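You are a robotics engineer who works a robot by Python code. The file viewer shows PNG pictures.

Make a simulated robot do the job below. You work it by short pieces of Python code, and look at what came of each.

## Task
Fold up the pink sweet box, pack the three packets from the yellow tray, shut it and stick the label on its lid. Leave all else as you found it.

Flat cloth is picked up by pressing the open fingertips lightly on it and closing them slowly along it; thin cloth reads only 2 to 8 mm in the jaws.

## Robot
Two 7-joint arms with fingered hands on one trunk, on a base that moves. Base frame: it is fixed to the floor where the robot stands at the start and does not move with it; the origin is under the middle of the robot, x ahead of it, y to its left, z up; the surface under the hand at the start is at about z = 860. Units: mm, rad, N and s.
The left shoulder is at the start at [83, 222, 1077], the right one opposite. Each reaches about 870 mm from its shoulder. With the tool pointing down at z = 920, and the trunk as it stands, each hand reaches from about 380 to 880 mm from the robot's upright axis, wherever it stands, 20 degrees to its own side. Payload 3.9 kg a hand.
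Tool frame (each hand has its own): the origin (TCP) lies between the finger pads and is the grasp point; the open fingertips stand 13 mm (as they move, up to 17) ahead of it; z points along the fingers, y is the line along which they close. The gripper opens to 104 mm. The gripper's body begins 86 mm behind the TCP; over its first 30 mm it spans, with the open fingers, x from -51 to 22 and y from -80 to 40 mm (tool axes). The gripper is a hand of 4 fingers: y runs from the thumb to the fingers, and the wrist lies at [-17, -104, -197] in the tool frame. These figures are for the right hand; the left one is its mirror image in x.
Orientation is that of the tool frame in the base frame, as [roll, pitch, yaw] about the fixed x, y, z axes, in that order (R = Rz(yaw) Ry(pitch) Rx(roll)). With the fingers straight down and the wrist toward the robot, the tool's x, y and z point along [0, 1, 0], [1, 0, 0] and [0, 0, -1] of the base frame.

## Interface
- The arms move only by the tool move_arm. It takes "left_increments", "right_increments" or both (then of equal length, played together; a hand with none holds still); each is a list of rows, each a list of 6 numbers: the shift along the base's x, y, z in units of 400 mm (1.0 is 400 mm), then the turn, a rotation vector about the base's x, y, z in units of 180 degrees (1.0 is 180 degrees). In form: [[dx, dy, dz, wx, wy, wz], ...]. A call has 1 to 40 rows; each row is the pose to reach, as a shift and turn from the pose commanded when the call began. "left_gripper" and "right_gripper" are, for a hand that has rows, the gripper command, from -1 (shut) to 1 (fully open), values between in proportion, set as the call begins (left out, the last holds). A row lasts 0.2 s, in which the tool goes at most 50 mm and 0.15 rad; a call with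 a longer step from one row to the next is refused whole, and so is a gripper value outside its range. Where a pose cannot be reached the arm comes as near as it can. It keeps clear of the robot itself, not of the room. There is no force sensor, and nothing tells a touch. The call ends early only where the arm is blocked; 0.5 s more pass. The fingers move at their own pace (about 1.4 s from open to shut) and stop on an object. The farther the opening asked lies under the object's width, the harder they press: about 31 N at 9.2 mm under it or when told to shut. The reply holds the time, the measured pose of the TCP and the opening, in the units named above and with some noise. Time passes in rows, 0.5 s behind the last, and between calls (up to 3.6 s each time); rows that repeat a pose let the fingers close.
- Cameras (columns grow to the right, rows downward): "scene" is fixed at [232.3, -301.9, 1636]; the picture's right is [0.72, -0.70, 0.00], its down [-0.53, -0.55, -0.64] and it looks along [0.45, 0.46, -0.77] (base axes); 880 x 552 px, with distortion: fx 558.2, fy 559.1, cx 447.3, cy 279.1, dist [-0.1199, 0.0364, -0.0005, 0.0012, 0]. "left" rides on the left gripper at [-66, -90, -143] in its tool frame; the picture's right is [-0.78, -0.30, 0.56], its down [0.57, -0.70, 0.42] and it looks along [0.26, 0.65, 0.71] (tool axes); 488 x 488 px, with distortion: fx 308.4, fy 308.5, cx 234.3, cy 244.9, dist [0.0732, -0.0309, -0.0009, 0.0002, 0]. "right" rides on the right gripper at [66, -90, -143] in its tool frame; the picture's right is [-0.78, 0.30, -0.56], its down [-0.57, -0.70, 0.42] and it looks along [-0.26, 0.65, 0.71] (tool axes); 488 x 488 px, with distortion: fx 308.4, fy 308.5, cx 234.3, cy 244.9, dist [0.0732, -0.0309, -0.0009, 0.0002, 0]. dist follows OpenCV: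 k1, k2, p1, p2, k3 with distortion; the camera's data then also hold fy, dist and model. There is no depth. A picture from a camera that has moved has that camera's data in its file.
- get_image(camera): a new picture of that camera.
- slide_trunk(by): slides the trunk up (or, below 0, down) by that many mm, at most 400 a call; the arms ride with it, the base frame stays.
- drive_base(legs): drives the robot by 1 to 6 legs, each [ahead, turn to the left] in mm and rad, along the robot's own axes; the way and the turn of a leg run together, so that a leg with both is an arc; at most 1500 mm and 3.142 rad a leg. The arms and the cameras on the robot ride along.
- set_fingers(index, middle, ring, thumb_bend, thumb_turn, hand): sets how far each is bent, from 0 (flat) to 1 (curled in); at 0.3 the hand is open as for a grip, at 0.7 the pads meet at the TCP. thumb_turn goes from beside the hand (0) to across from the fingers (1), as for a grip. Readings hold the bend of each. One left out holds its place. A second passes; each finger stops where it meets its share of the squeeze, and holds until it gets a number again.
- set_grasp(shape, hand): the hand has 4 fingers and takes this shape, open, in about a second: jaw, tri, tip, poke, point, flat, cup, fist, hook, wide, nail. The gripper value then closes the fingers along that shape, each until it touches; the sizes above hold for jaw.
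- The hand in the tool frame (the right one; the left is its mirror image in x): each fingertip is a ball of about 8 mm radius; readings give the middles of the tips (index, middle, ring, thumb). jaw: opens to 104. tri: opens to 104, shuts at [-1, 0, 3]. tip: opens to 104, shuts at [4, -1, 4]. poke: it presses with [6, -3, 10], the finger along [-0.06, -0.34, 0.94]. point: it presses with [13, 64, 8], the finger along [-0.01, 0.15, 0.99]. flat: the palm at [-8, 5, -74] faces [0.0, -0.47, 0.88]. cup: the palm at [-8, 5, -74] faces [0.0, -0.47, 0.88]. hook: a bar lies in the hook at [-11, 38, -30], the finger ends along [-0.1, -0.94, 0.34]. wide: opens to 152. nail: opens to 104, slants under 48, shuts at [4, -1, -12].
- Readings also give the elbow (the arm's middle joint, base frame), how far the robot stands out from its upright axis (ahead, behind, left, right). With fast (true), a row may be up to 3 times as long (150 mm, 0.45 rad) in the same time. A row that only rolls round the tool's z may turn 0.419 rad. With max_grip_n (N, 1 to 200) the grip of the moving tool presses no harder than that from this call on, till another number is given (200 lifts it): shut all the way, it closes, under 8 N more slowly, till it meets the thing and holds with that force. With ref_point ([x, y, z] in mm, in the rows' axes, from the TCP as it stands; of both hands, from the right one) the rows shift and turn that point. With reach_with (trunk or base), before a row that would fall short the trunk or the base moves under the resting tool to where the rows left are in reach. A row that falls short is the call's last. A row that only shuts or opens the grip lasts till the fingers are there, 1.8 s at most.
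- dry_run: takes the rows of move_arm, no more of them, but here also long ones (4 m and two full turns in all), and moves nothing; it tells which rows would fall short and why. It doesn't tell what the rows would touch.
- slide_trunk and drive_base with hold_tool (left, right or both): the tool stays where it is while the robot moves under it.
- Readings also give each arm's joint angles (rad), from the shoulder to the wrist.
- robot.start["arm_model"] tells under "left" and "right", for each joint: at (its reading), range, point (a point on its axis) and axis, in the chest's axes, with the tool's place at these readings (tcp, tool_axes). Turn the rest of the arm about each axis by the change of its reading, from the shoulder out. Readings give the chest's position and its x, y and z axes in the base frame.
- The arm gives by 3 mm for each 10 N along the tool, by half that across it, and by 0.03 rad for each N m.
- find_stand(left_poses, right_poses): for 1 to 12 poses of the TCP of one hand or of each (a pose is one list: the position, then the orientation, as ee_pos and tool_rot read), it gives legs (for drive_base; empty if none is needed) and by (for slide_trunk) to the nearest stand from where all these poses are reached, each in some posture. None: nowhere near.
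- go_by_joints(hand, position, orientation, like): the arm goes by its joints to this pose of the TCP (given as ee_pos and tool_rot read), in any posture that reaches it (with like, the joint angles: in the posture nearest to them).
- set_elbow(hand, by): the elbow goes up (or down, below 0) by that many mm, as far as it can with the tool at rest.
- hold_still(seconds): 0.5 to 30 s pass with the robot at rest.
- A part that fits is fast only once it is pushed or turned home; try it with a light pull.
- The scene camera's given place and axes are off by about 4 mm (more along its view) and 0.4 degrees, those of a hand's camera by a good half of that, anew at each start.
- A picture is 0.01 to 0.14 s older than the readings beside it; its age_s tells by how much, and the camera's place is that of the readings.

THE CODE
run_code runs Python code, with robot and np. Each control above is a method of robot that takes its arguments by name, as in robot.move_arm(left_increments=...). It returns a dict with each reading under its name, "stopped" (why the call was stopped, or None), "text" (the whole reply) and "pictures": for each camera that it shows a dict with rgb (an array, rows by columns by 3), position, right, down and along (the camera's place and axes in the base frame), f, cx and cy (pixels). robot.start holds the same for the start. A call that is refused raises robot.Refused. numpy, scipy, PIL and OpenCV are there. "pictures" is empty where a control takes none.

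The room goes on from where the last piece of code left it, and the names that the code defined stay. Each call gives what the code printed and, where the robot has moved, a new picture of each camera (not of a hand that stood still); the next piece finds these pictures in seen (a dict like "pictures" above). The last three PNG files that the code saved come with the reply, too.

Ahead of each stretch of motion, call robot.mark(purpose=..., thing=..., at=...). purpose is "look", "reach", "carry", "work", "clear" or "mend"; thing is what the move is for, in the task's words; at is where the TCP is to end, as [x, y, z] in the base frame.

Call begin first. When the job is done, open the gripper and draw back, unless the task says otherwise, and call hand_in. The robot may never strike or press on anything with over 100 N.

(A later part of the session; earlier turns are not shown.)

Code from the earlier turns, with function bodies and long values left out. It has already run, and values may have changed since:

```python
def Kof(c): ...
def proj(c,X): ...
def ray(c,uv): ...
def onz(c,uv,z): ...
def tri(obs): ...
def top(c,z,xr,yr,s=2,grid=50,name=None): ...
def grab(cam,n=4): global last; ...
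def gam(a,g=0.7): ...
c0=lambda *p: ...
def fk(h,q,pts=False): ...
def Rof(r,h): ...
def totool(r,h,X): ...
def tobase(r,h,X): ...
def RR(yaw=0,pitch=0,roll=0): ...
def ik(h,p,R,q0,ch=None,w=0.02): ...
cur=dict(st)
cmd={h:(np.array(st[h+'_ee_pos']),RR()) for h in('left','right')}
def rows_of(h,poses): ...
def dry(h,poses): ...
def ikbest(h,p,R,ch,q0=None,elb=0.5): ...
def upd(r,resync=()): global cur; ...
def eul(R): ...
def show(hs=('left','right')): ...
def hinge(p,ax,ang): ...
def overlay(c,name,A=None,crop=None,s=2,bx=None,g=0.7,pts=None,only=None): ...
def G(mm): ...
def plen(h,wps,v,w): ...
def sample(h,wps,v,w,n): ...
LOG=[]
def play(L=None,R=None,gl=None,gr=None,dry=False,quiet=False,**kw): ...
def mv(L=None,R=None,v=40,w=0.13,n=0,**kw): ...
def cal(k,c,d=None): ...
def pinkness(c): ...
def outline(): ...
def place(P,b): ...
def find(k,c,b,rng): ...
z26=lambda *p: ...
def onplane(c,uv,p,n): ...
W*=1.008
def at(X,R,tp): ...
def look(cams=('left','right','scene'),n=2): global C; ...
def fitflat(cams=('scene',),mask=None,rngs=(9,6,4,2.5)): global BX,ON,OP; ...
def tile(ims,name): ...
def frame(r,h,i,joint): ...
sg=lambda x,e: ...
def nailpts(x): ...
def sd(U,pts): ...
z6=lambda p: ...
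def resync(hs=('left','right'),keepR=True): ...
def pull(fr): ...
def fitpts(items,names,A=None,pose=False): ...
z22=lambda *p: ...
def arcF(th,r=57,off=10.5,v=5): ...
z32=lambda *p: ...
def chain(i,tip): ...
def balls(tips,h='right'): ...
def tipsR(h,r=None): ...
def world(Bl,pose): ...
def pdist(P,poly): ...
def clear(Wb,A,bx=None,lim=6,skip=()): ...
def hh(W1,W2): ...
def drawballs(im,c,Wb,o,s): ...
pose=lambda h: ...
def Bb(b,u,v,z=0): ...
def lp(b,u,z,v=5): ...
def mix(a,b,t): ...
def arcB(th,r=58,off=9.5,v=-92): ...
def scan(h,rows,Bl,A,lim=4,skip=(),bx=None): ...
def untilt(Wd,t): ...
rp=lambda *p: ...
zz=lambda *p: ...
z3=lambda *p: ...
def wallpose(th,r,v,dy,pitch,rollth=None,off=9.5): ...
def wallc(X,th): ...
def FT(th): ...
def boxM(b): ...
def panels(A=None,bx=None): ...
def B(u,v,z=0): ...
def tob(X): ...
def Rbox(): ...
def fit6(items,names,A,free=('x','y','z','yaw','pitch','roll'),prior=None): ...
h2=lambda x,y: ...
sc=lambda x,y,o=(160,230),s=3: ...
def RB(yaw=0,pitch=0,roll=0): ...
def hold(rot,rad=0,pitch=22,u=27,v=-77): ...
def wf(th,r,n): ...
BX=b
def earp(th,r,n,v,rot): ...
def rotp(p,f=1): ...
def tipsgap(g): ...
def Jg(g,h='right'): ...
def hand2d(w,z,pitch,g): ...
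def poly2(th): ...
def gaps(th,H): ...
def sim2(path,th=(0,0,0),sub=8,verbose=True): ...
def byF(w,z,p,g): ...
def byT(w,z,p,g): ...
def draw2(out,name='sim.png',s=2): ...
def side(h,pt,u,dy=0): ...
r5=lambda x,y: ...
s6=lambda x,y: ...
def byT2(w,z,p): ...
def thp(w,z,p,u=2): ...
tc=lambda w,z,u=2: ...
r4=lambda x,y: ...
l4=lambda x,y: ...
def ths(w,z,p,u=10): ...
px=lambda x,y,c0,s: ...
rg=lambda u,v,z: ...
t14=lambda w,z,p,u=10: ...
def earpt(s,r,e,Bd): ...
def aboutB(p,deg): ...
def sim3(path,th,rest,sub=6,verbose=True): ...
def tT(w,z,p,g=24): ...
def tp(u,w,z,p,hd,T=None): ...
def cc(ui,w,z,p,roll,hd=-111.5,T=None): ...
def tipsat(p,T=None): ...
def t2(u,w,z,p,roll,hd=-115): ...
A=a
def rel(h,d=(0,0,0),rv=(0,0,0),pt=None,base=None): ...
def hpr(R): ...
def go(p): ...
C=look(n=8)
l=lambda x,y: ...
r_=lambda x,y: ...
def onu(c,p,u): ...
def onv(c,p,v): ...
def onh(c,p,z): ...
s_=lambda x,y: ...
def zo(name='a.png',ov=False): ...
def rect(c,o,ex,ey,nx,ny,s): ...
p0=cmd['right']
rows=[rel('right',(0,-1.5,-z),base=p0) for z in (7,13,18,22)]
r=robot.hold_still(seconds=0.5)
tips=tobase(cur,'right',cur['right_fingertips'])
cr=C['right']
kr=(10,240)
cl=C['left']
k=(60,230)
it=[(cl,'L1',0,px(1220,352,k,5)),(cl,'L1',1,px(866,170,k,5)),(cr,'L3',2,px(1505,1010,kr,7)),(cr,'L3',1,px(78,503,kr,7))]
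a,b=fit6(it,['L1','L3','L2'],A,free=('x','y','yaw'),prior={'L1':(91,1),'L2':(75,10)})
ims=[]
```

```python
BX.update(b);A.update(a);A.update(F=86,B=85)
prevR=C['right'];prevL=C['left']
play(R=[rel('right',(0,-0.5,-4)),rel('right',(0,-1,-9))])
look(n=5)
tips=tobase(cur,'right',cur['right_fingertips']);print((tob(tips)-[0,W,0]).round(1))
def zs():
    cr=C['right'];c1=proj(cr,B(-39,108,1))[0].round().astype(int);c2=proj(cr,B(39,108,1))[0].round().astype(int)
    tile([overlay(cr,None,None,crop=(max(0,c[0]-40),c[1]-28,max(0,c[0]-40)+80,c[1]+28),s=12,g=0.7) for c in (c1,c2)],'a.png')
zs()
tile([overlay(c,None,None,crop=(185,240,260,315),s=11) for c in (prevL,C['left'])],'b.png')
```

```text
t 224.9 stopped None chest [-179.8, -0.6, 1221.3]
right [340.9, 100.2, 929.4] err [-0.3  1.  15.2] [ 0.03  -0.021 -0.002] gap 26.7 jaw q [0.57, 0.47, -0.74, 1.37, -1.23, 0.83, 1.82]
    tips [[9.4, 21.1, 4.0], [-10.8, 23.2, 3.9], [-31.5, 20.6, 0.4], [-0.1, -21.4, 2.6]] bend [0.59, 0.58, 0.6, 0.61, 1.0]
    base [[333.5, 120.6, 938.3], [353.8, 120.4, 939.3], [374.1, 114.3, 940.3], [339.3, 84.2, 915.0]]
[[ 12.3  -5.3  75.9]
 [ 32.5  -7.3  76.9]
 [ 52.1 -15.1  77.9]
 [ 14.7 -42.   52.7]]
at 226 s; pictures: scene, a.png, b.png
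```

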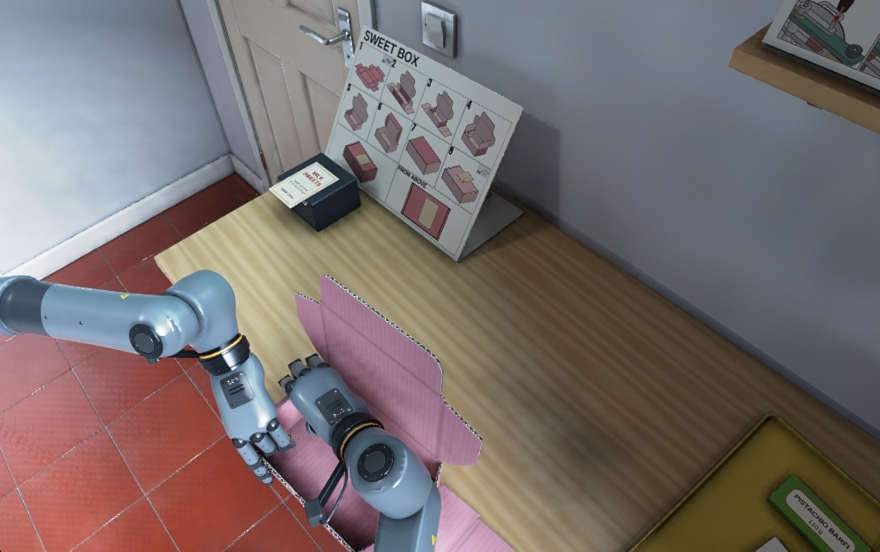

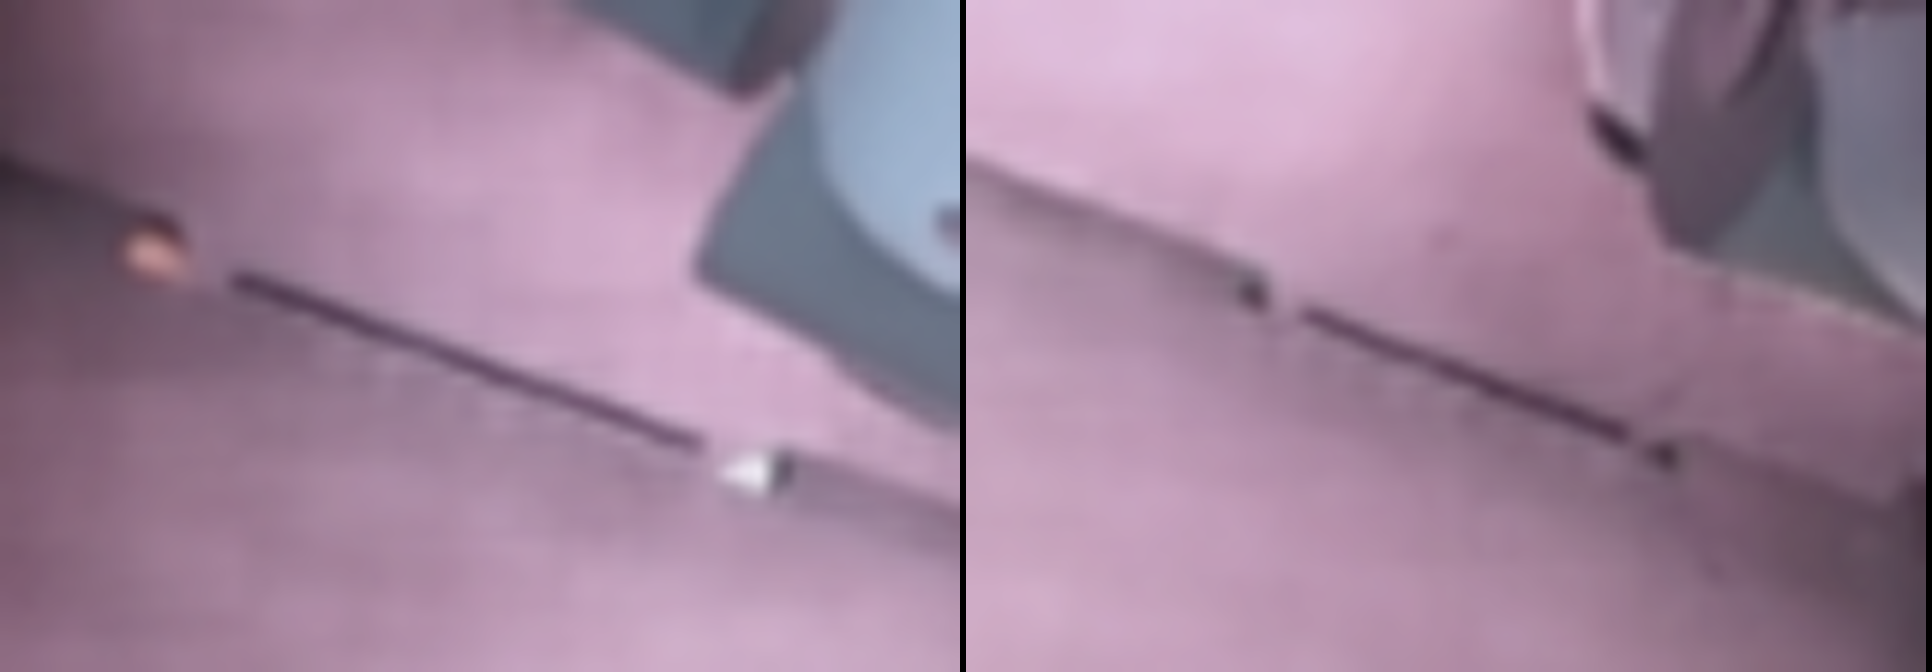

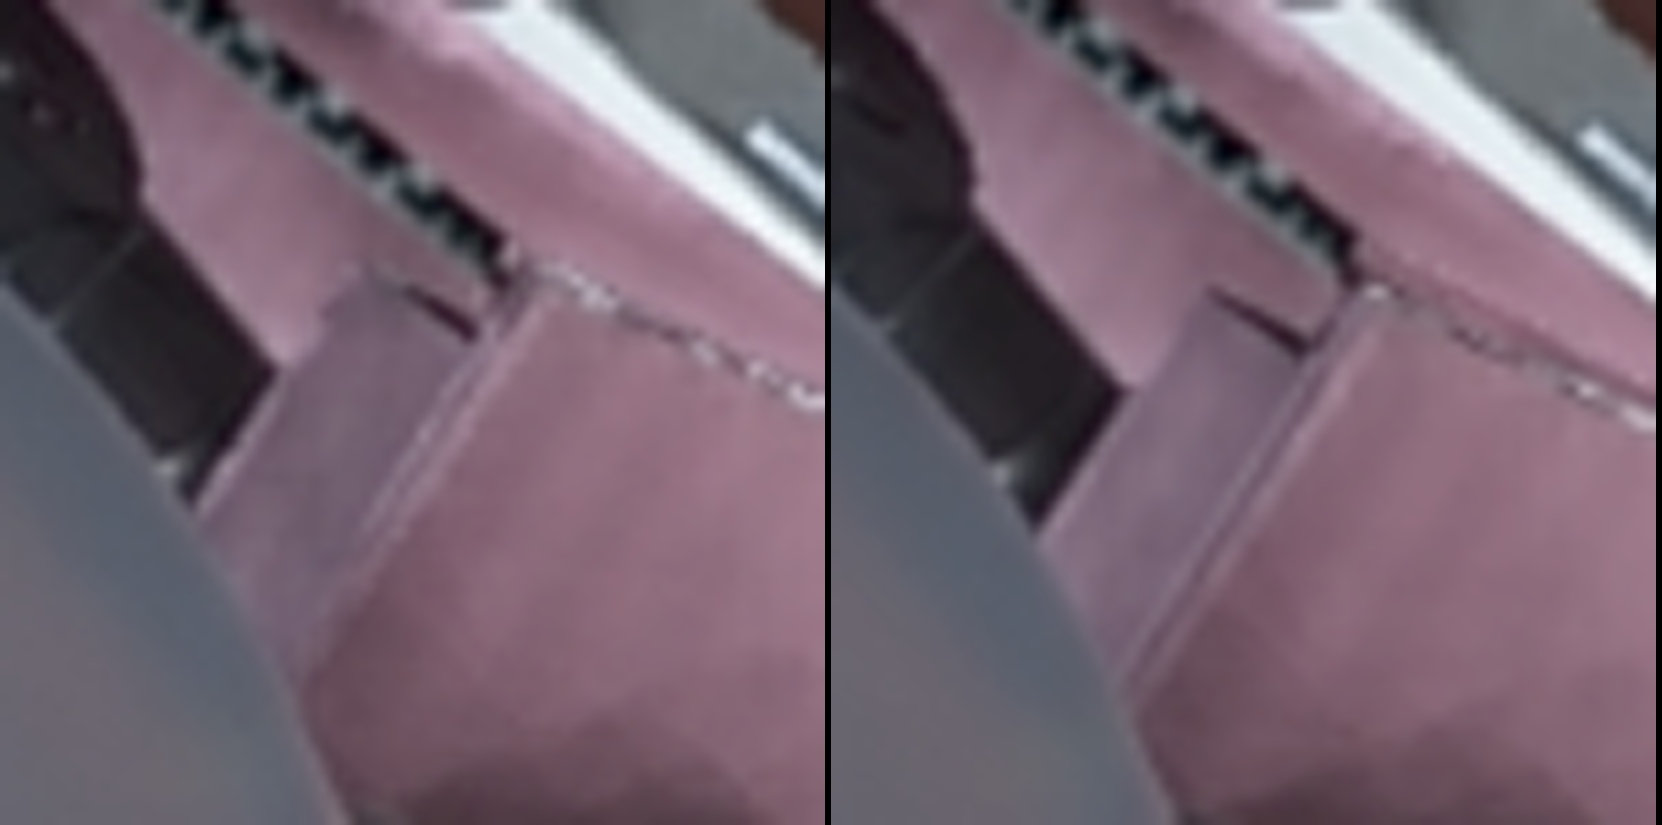

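```python
prevL=C['left']
robot.mark(purpose='clear',thing='pink sweet box',at=[341,100,940])
play(R=[rel('right',(0,0,9)),rel('right',(0,0,19)),rel('right',(0,0,25))])
show(['left'])
look(n=5)
zs()
tile([overlay(c,None,None,crop=(185,240,260,315),s=11) for c in (prevL,C['left'])],'b.png')
```

```text
t 226.8 stopped None chest [-177.0, 0.2, 1221.4]
right [341.6, 98.3, 940.4] err [ 0.4 -0.9  1.2] [ 0.003 -0.001 -0.004] gap 23.4 jaw q [0.61, 0.5, -0.75, 1.4, -1.25, 0.83, 1.9]
    tips [[9.4, 21.1, 4.0], [-11.0, 18.5, 3.0], [-31.5, 20.6, 0.4], [-0.1, -21.4, 2.6]] bend [0.6, 0.63, 0.6, 0.61, 1.0]
    base [[334.4, 118.9, 948.9], [354.5, 114.3, 947.6], [375.0, 112.6, 950.3], [339.6, 81.9, 926.5]]
t 226.8 stopped None chest [-177.0, 0.2, 1221.4]
left [269.9, 107.3, 900.5] err [ 2.4 -3.  -0.9] [0.005 0.01  0.007] gap 82.8 fingers q [0.54, 1.03, -0.71, 2.12, 1.58, -1.22, -0.99]
    tips [[-11.8, 57.0, 2.9], [11.2, -5.0, -3.8], [31.1, 16.1, -1.0], [0.1, -40.1, 2.5]] bend [0.32, 0.75, 0.65, 0.48, 1.0]
    base [[241.4, 56.7, 895.3], [281.6, 108.6, 905.6], [294.1, 82.4, 904.6], [282.7, 145.3, 898.8]]
at 227 s; pictures: scene, right, left, a.png, b.png
```

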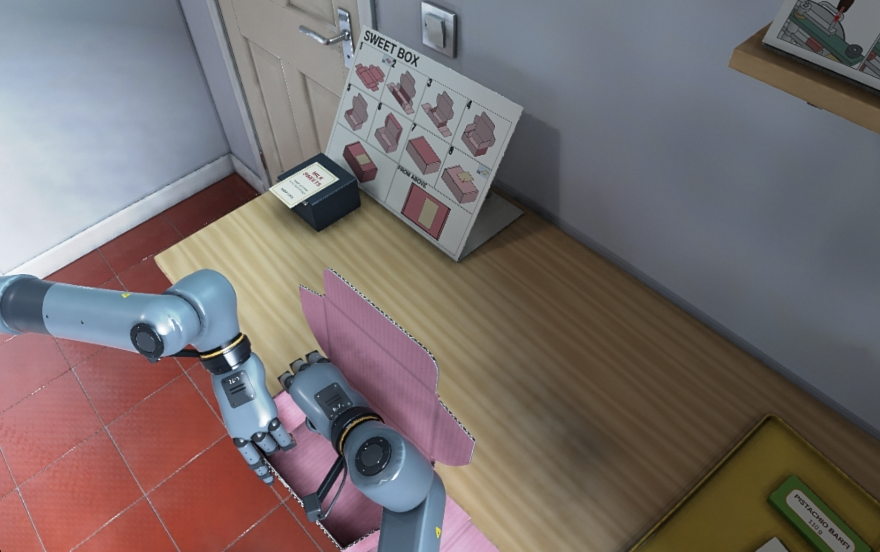

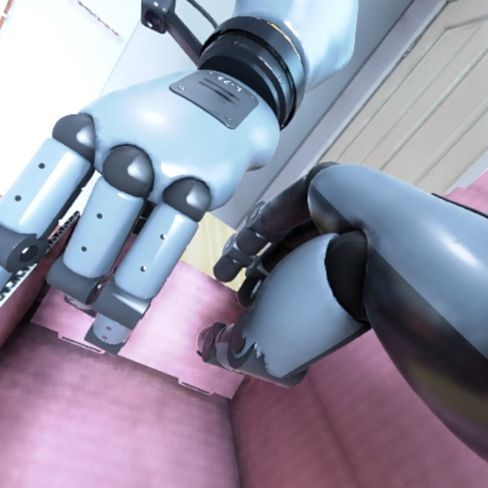

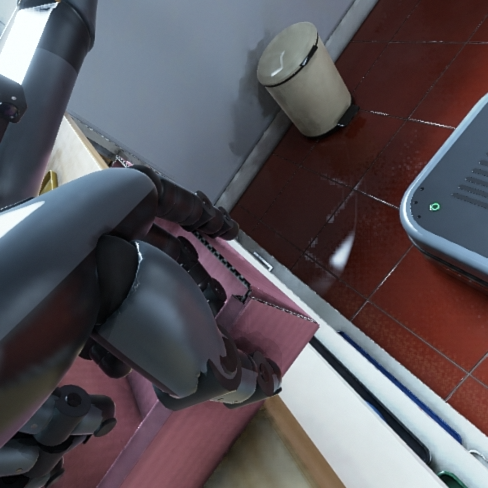

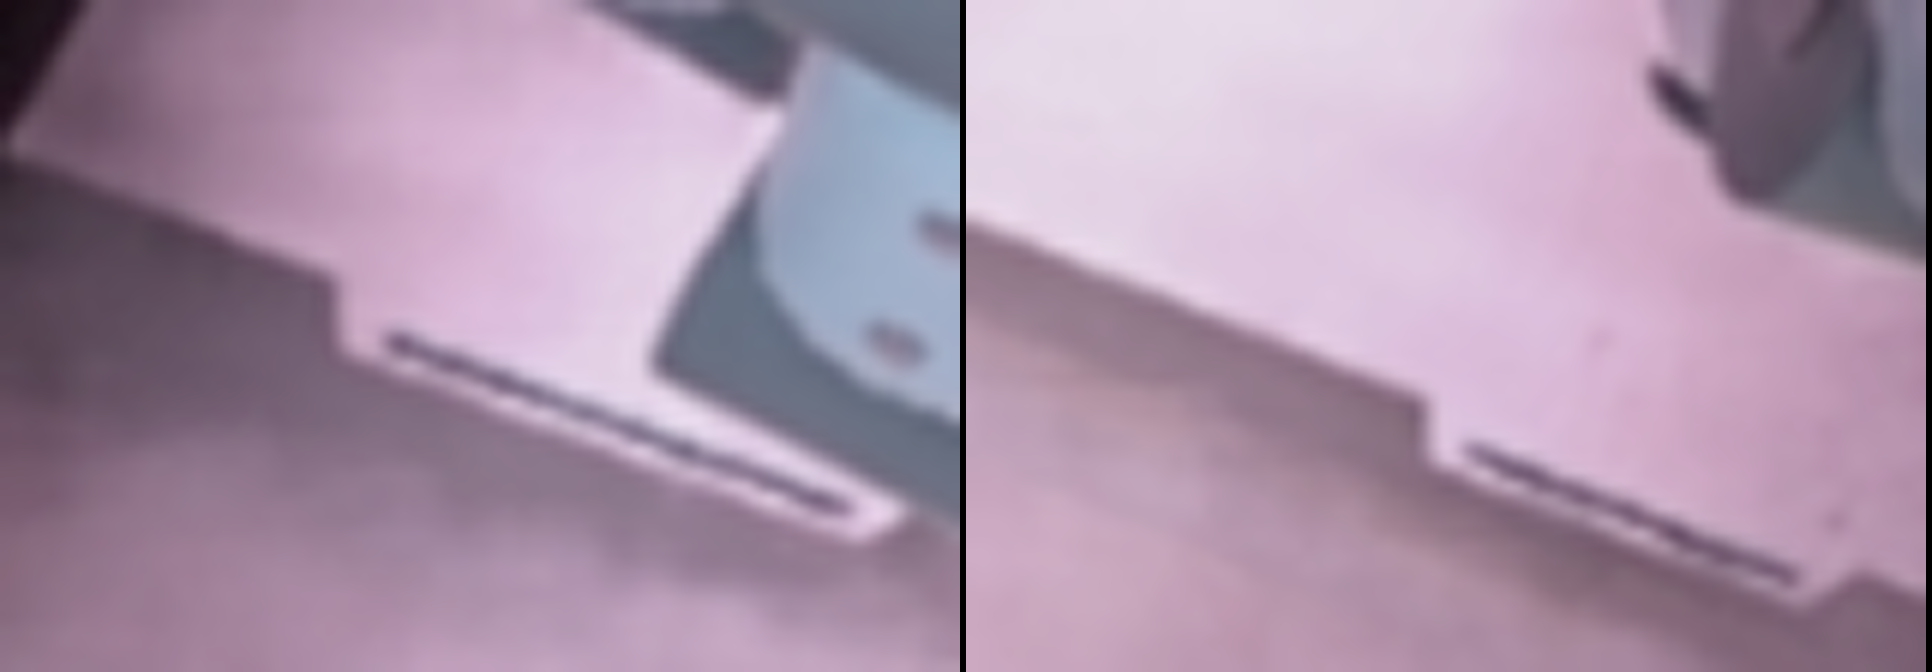

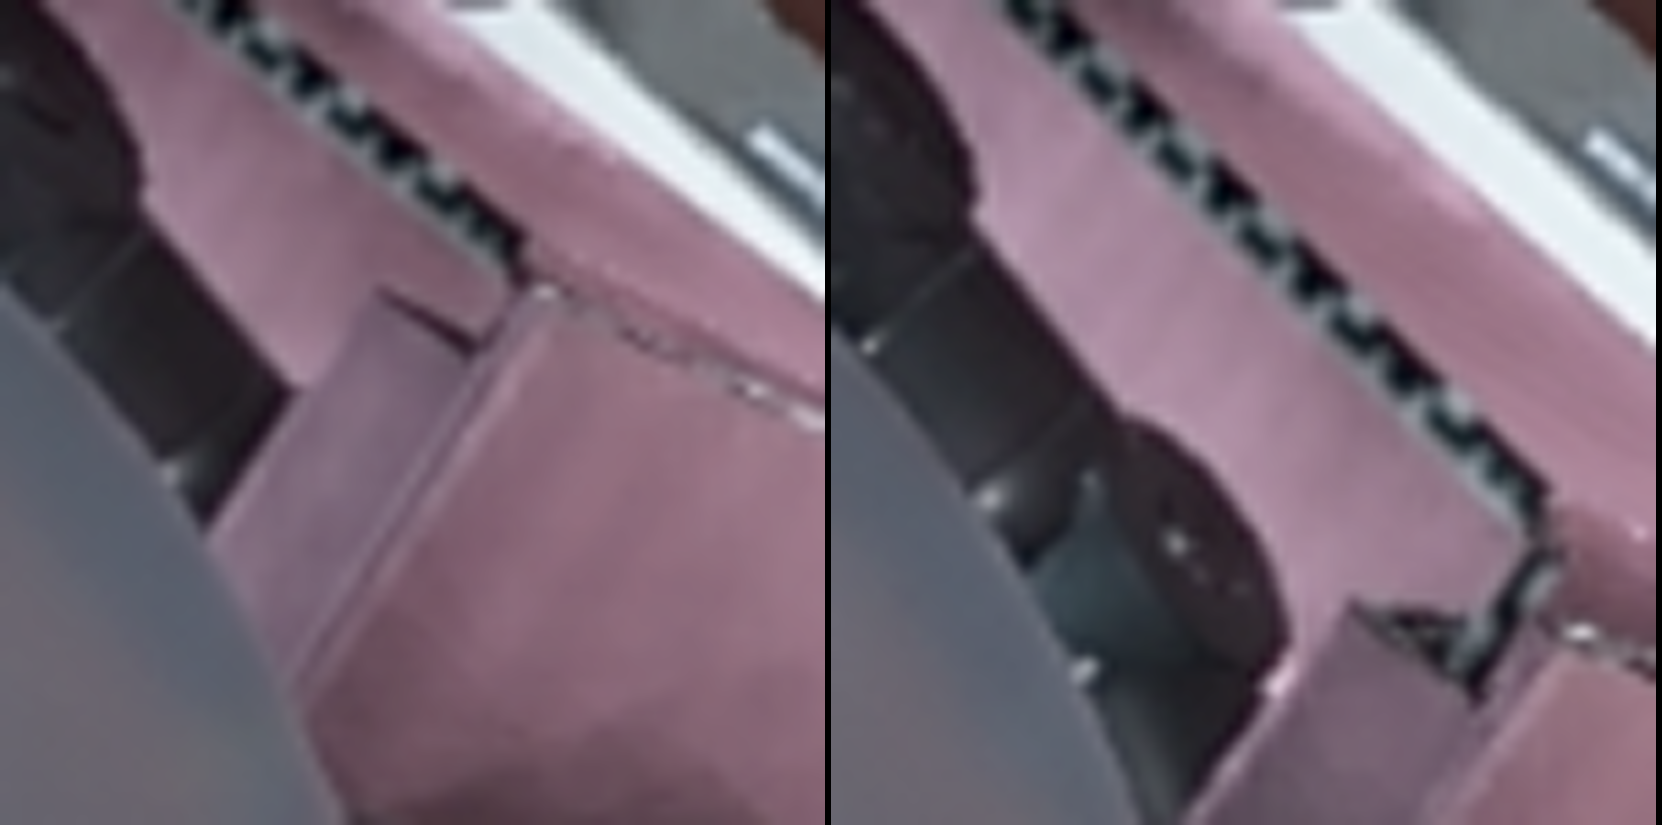

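```python
overlay(C['right'],'a.png',None,crop=(0,200,290,440),s=6,g=0.7)
overlay(C['left'],'b.png',None,crop=(60,200,340,488),s=5,g=0.7)
overlay(C['scene'],'c.png',None,crop=(230,250,550,552),s=4)
```

```text
at 227 s; pictures: a.png, b.png, c.png
```

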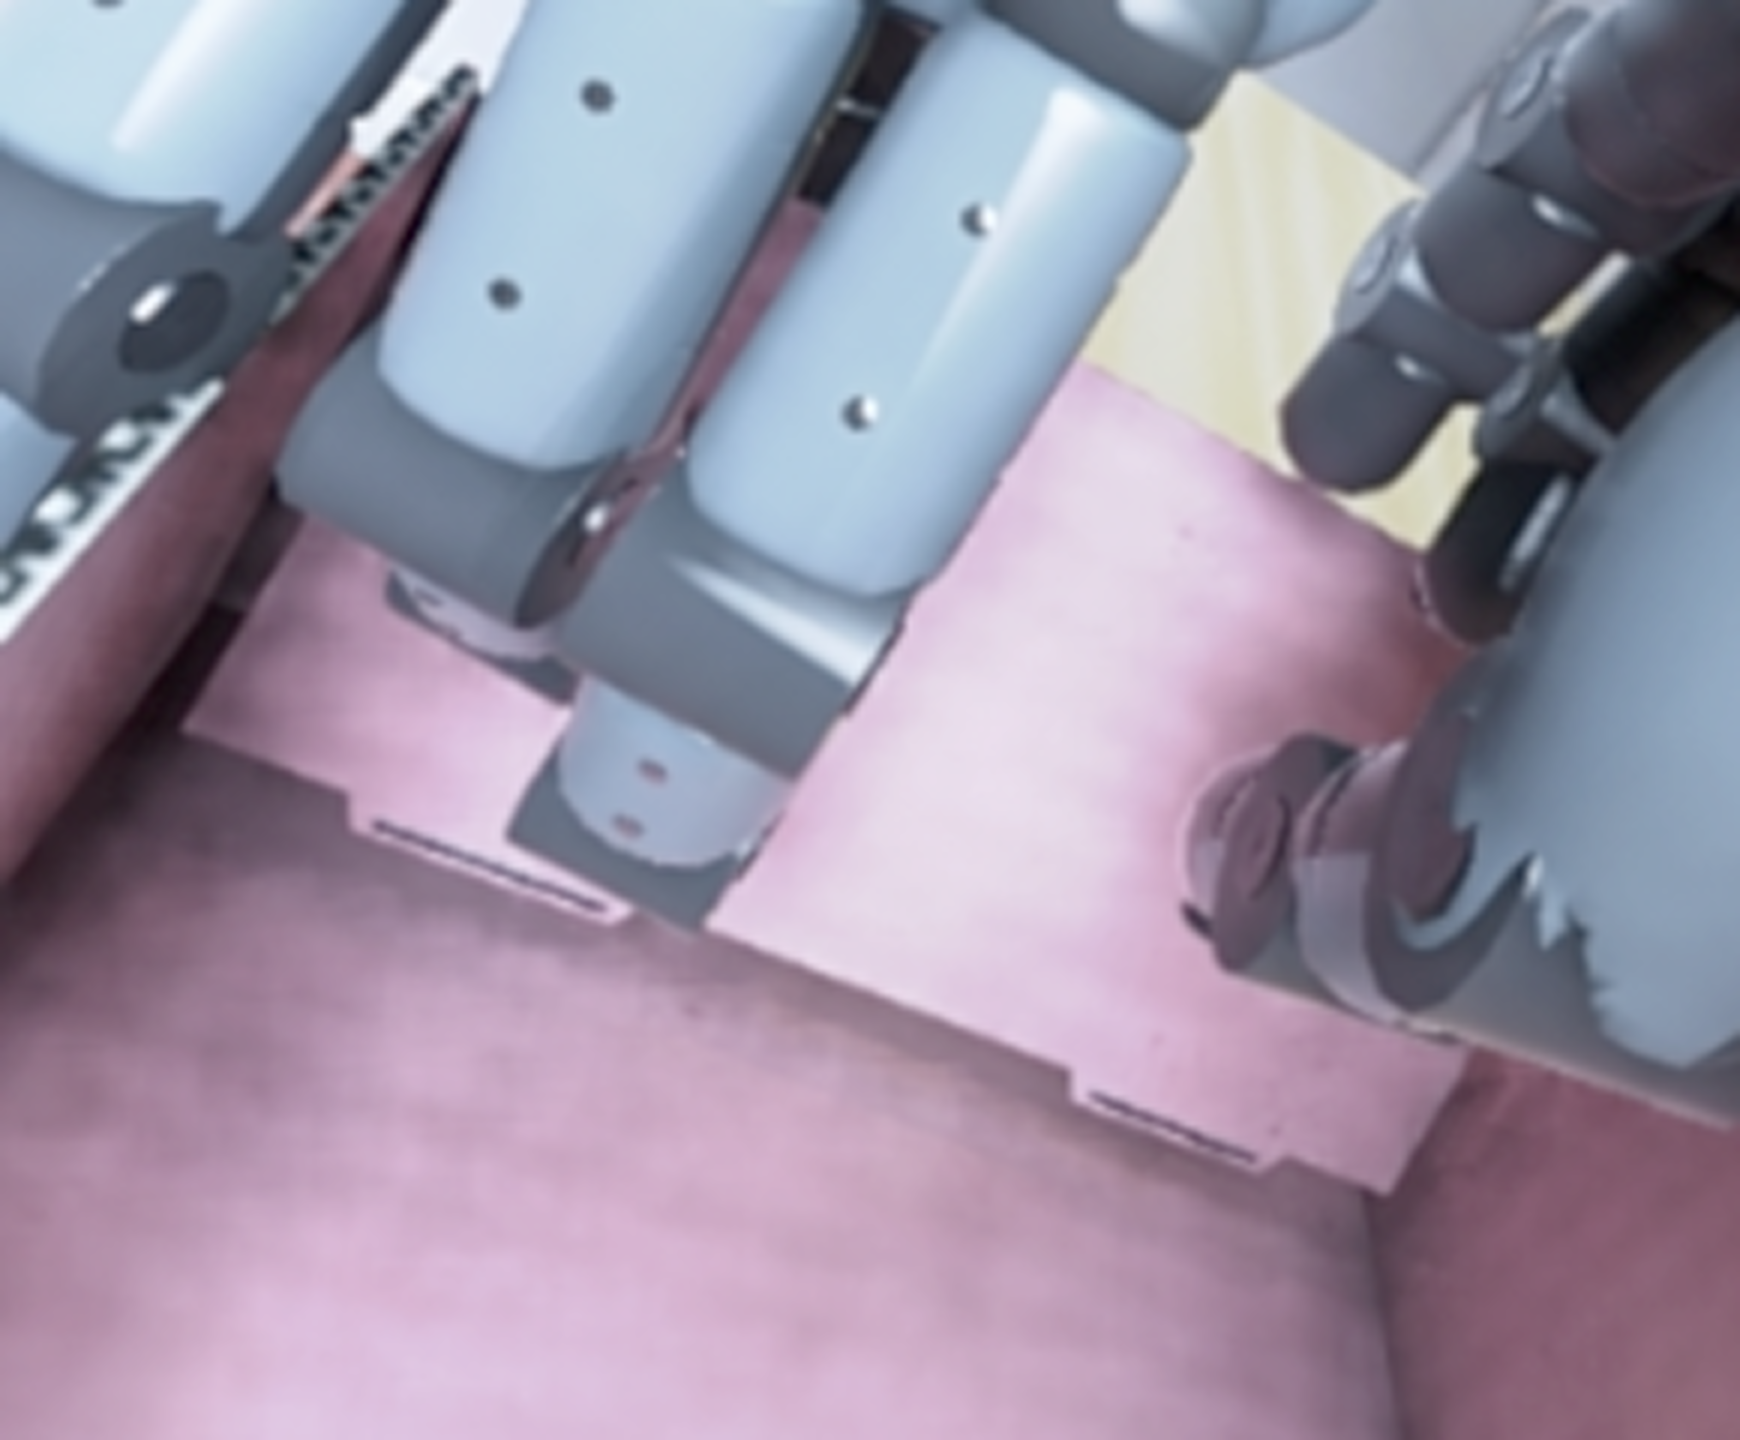

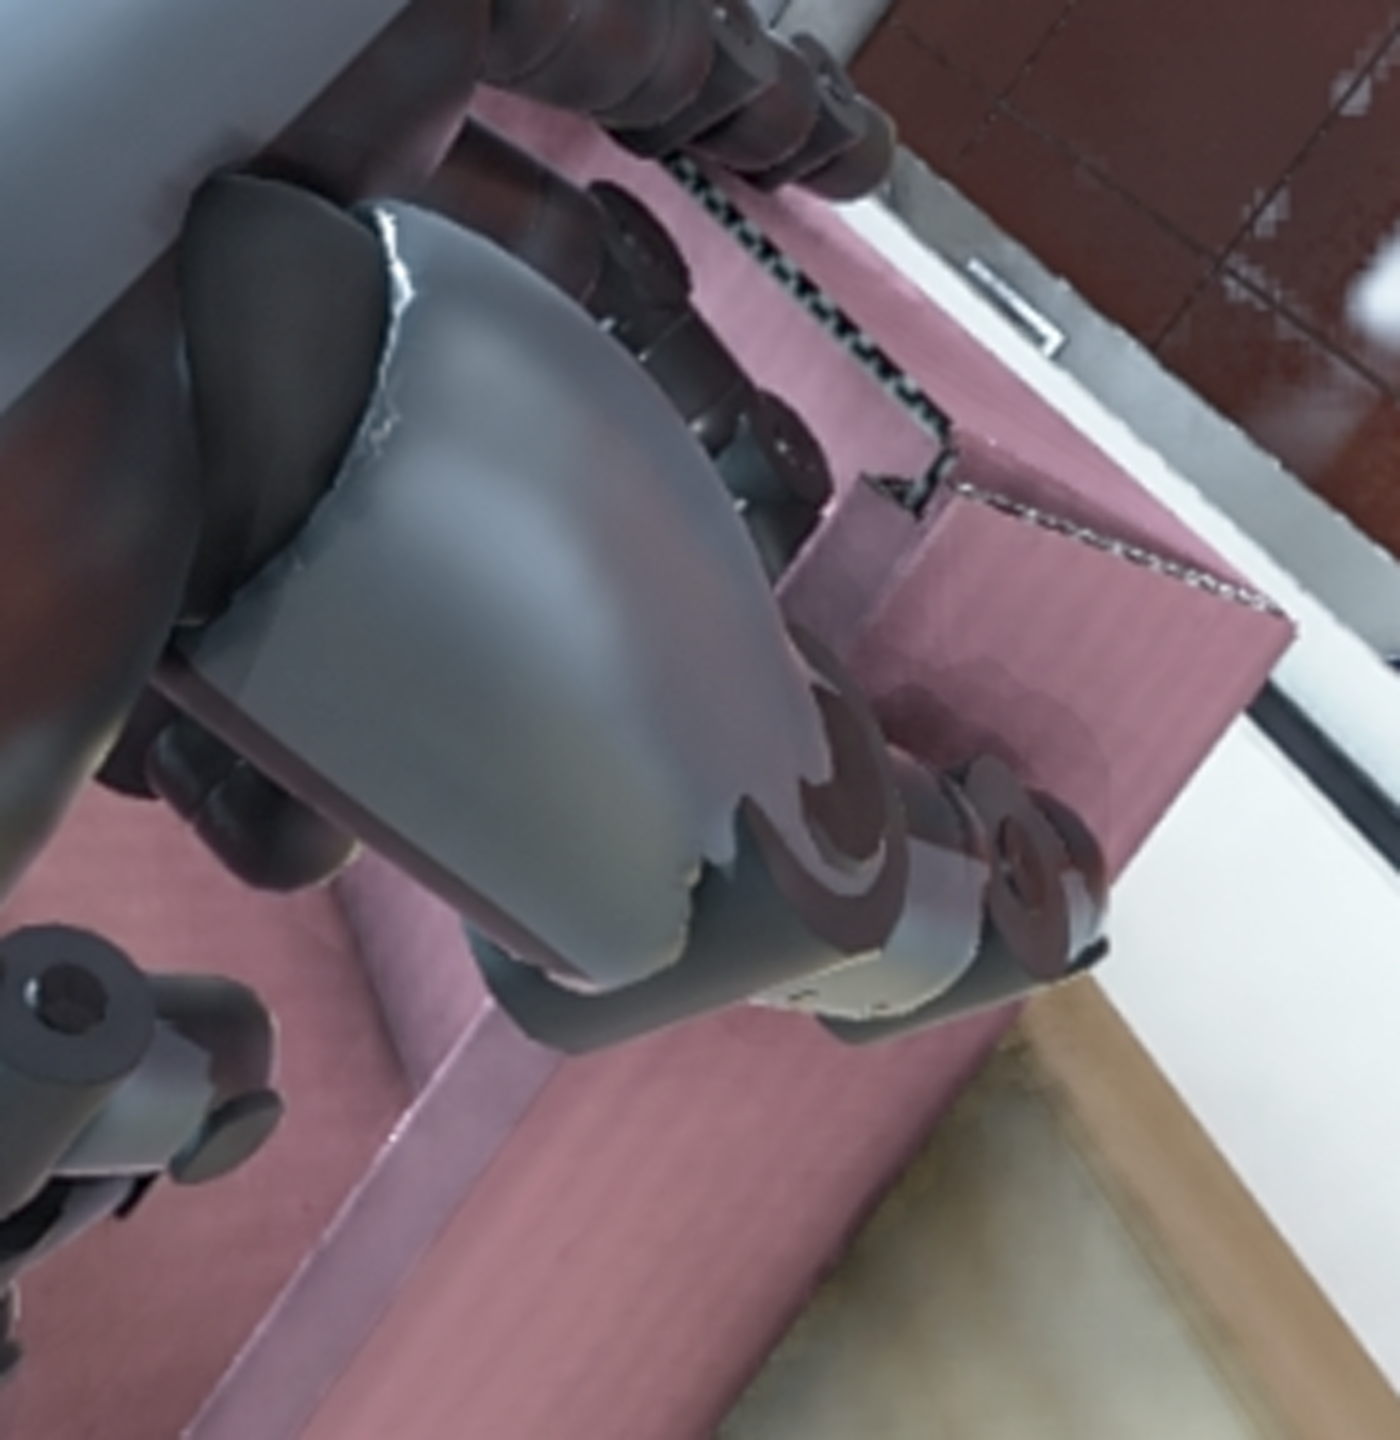

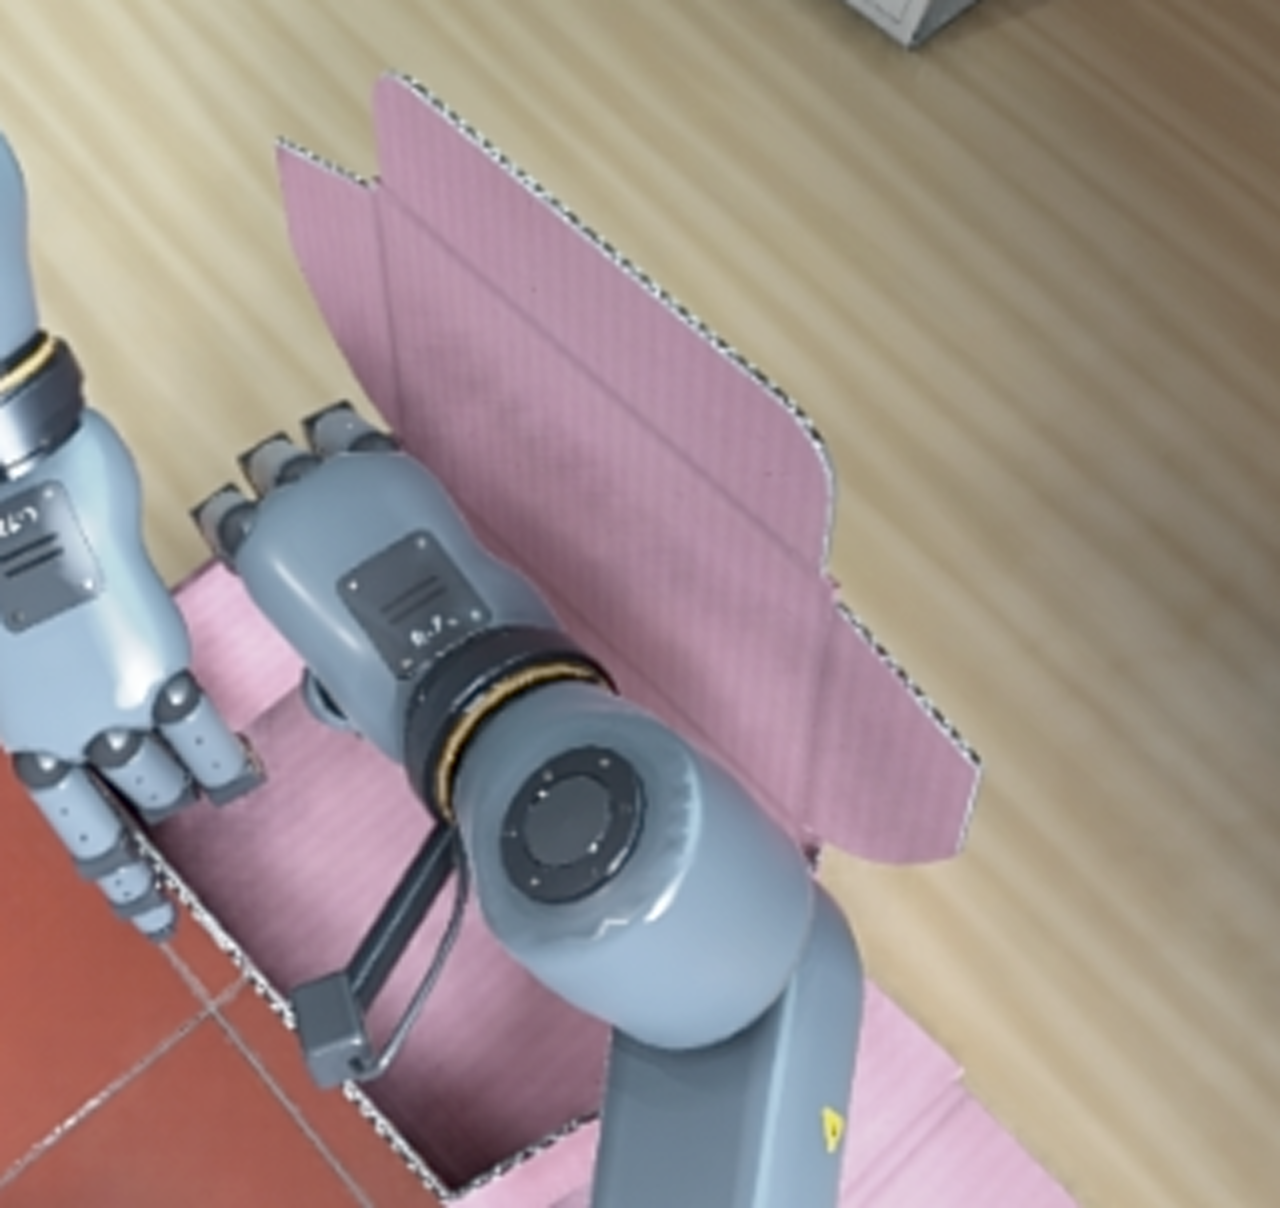

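```python
cl=C['left'];k=(60,200);cr=C['right'];kr=(0,200);cs=C['scene'];ks=(230,250)
it=[(cl,'L1',0,px(1292,622,k,5)),(cl,'L1',1,px(948,485,k,5)),(cl,'L2',1,px(865,477,k,5)),(cl,'F',2,px(945,425,k,5)),
    (cr,'L3',1,px(185,728,kr,6)),(cr,'L3',2,px(1390,1195,kr,6)),(cr,'F',2,px(468,78,kr,6)),
    (cs,'DL',5,px(279,142,ks,4)),(cs,'DR',5,px(981,765,ks,4)),(cs,'DR',4,px(961,852,ks,4)),(cs,'B',3,px(817,847,ks,4)),(cs,'F',8,px(450,1197,ks,4))]
a,b=fit6(it,['F','B','lid','L1','L2','L3'],A,free=('x','y','z','yaw','pitch','roll'))
a,b=fit6(it,['F','B','lid','L1','L2','L3'],A,free=('x','y','yaw'))
BX.update(b);A.update(a)
tl=tobase(cur,'left',cur['left_fingertips']);tips=tobase(cur,'right',cur['right_fingertips'])
print((tob(tl)-[0,W,0]).round(1),(tob(tips)-[0,W,0]).round(1))
tile([overlay(C['left'],None,A,s=2,only=['L1','L2','F']),overlay(C['right'],None,A,s=2,g=0.8,only=['B','L2','F','L3'])],'a.png')
```

```text
{'F': 86.1, 'B': 85.7, 'lid': -3.8, 'L1': 88.4, 'L2': 59.7, 'L3': 98.1} {'x': 330.9, 'y': 20.4, 'z': 861.1, 'yaw': 1.7, 'pitch': 0.0, 'roll': 0.4} res [0.8 1.4 0.4 0.5 0.5 0.4 0.8 1.3 0.3 1.3 0.9 0.3]
{'F': 86.1, 'B': 85.5, 'lid': -3.5, 'L1': 88.2, 'L2': 64.5, 'L3': 94.1} {'x': 330.5, 'y': 19.8, 'z': 862.4, 'yaw': 1.5, 'pitch': 0.0, 'roll': 0.0} res [1.  1.6 0.4 0.8 0.6 0.1 0.4 1.6 1.  1.7 1.  0.6]
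[[-88.1 -76.1  32.9]
 [-46.6 -25.3  43.2]
 [-34.7 -51.9  42.3]
 [-44.5  11.4  36.4]] [[  6.5 -16.4  86.5]
 [ 26.4 -21.6  85.2]
 [ 46.9 -23.7  87.9]
 [ 10.8 -53.5  64.1]]
at 227 s; pictures: a.png
```

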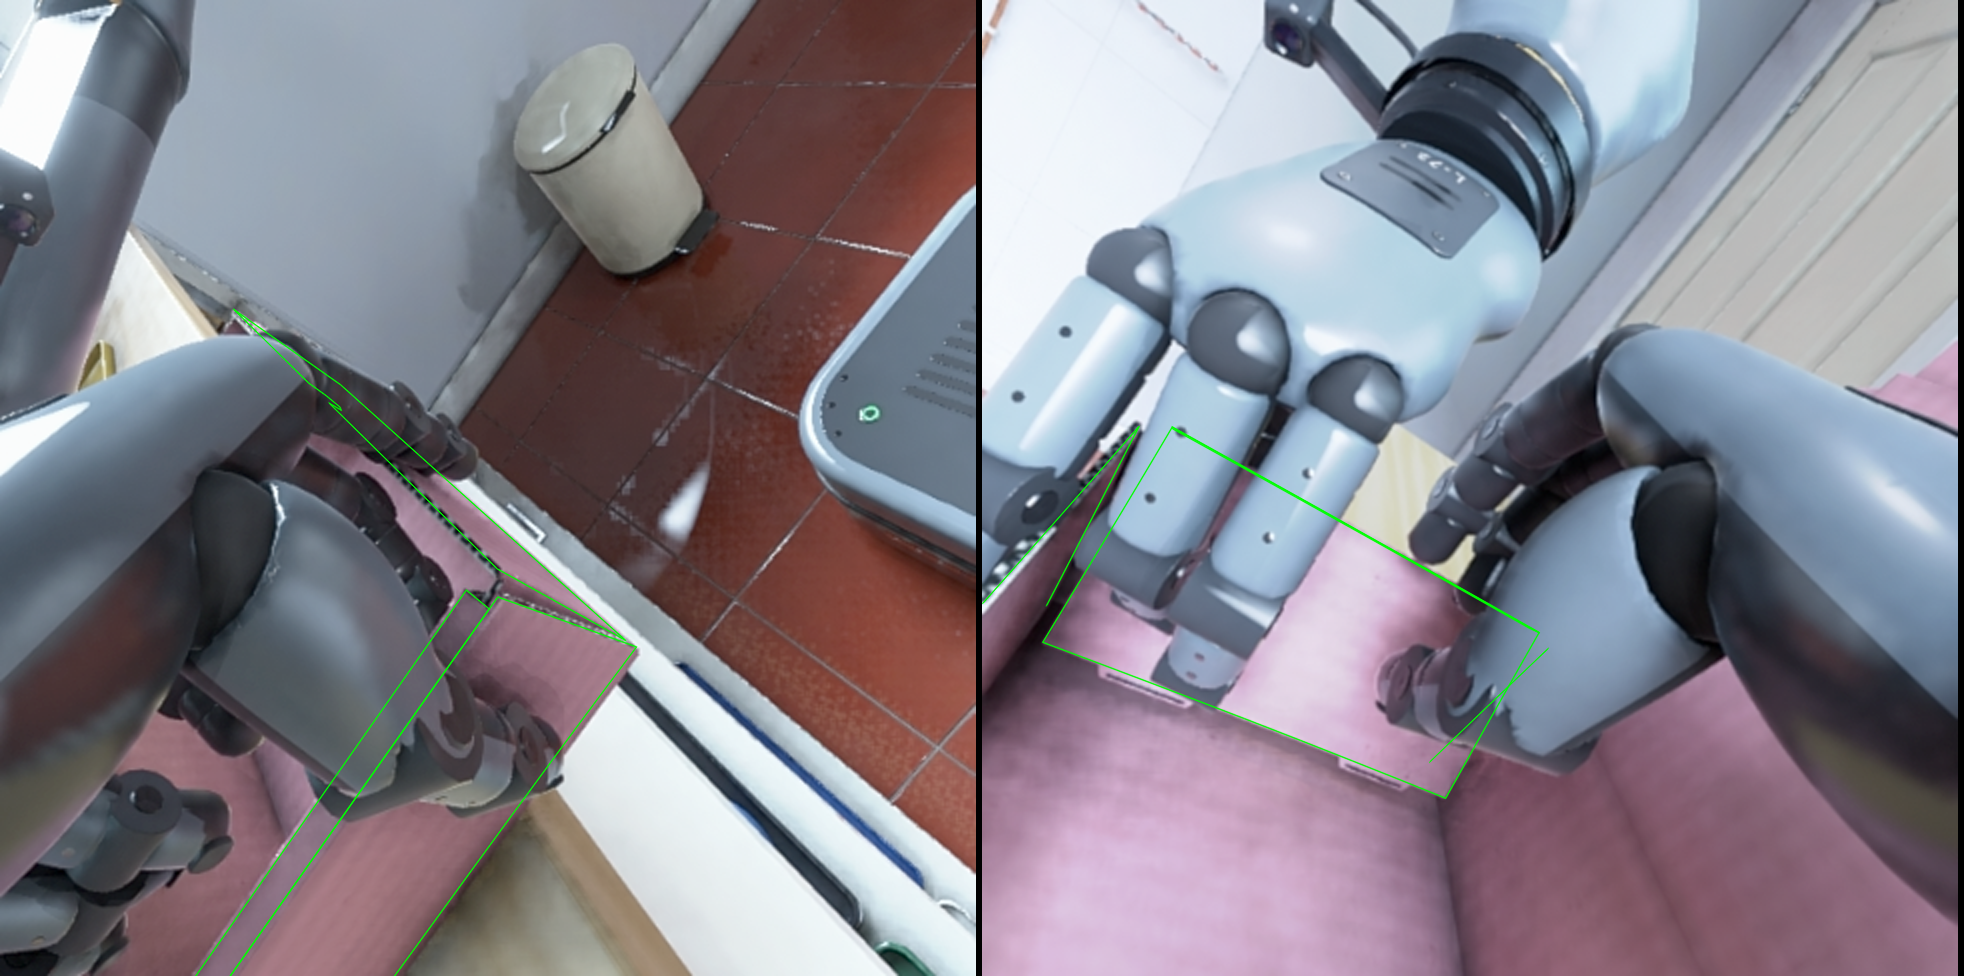

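```python
bx=dict(BX);bx.update(x=335.2,y=7.9,yaw=6.2)
for e in (55,62,70,76,83,90):
    aa=dict(A);aa.update(B=87.7,BR=e);p=panels(aa,bx)['BR']
    q=(proj(C['scene'],np.array([p[5],p[4]]))-np.array([230,270])+.5)*4-.5
    d=q[1]-q[0];print(e,q.round(0).tolist(),round(d[0]/d[1],2))
# right camera at t=217
rr=[r for r in LOG if abs(r['t']-217.2)<0.2][0]
print(rr['pictures'].keys())
if 'right' in rr['pictures']:
    c=cal('right',rr['pictures']['right']);bx.update(x=328.9,y=7.5,z=865,yaw=2.8)
    ims=[]
    for e in (70,83):
        aa=dict(A);aa.update(B=88.3,BR=e);ims.append(overlay(c,None,aa,bx=bx,crop=(180,280,420,420),s=4,g=1.2,only=['BR']))
    tile(ims,'a.png')
rr=[r for r in LOG if abs(r['t']-220.9)<0.2][0]
if 'scene' in rr['pictures']:
    c=cal('scene',rr['pictures']['scene']);overlay(c,'b.png',None,crop=(410,440,480,510),s=12)
```

```text
55 [[850.0, 755.0], [838.0, 894.0]] -0.09
62 [[850.0, 755.0], [821.0, 891.0]] -0.22
70 [[850.0, 755.0], [801.0, 886.0]] -0.37
76 [[850.0, 755.0], [788.0, 880.0]] -0.5
83 [[850.0, 755.0], [772.0, 871.0]] -0.67
90 [[850.0, 755.0], [759.0, 861.0]] -0.86
dict_keys([])
at 227 s; pictures: none, as the robot has not moved
```

```python
p0=cmd['right']
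rows=[rel('right',d,base=p0) for d in [(1,7,2),(3,12.5,0),(3,12.5,-8),(3,12,-15),(3,11.5,-21)]]
print([hh(world(Jg(26),p),world(balls(tipsR('left'),'left'),(np.array(cur['left_ee_pos']),Rof(cur,'left')))) for p in rows[1::3]],clear(world(Jg(26),rows[-1]),A,None,12))
robot.mark(purpose='mend',thing='pink sweet box: crease the top of the left side wall',at=[float(x) for x in rows[-1][0].round()])
play(R=rows);show(['left'])
look(n=3)
def st():
    tl=tobase(cur,'left',cur['left_fingertips']);tips=tobase(cur,'right',cur['right_fingertips'])
    print('L',(tob(tl)-[0,W,0]).round(1).tolist(),'\nR',(tob(tips)-[0,W,0]).round(1).tolist())
st()
overlay(C['right'],'a.png',None,crop=(0,200,290,440),s=6,g=0.7)
overlay(C['left'],'b.png',None,crop=(60,200,340,488),s=5,g=0.7)
```

```text
[('index0', 'palm', 13.8), ('palm', 'palm', 14.6)] {'FL': ('indexT', 10.4), 'BL': ('middle2', -5.4), 'L1': ('middle2', -4.0), 'L2': ('index2', -7.5), 'L3': ('index2', -8.6)}
t 228.3 stopped None chest [-178.1, -1.3, 1221.3]
right [343.6, 111.7, 928.3] err [-0.3  1.  10.1] [ 0.019 -0.014 -0.004] gap 26.3 jaw q [0.6, 0.45, -0.76, 1.35, -1.24, 0.81, 1.84]
    tips [[9.5, 21.9, 4.4], [-11.0, 23.5, 5.4], [-30.5, 22.8, -0.3], [-0.1, -21.4, 2.6]] bend [0.59, 0.57, 0.58, 0.61, 1.0]
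    base [[336.3, 133.1, 937.2], [356.9, 133.0, 936.8], [376.1, 127.3, 940.7], [341.8, 95.6, 914.1]]
t 228.3 stopped None chest [-178.1, -1.3, 1221.3]
left [269.6, 107.1, 900.5] err [ 2.1 -3.2 -0.9] [0.005 0.009 0.007] gap 73.0 fingers q [0.54, 1.03, -0.71, 2.12, 1.58, -1.22, -0.99]
    tips [[-11.8, 57.0, 2.9], [11.1, -4.6, -3.0], [31.1, 16.1, -1.0], [-1.8, -29.4, 3.1]] bend [0.32, 0.75, 0.65, 0.54, 0.99]
    base [[241.1, 56.5, 895.2], [281.2, 108.1, 904.8], [293.8, 82.2, 904.7], [277.4, 135.5, 897.8]]
L [[-88.4, -76.3, 32.8], [-47.0, -25.8, 42.4], [-35.0, -52.1, 42.3], [-50.1, 1.7, 35.4]] 
R [[8.8, -2.3, 74.8], [29.4, -2.9, 74.4], [48.3, -9.1, 78.3], [13.3, -39.9, 51.7]]
at 229 s; pictures: scene, right, left, a.png, b.png
```

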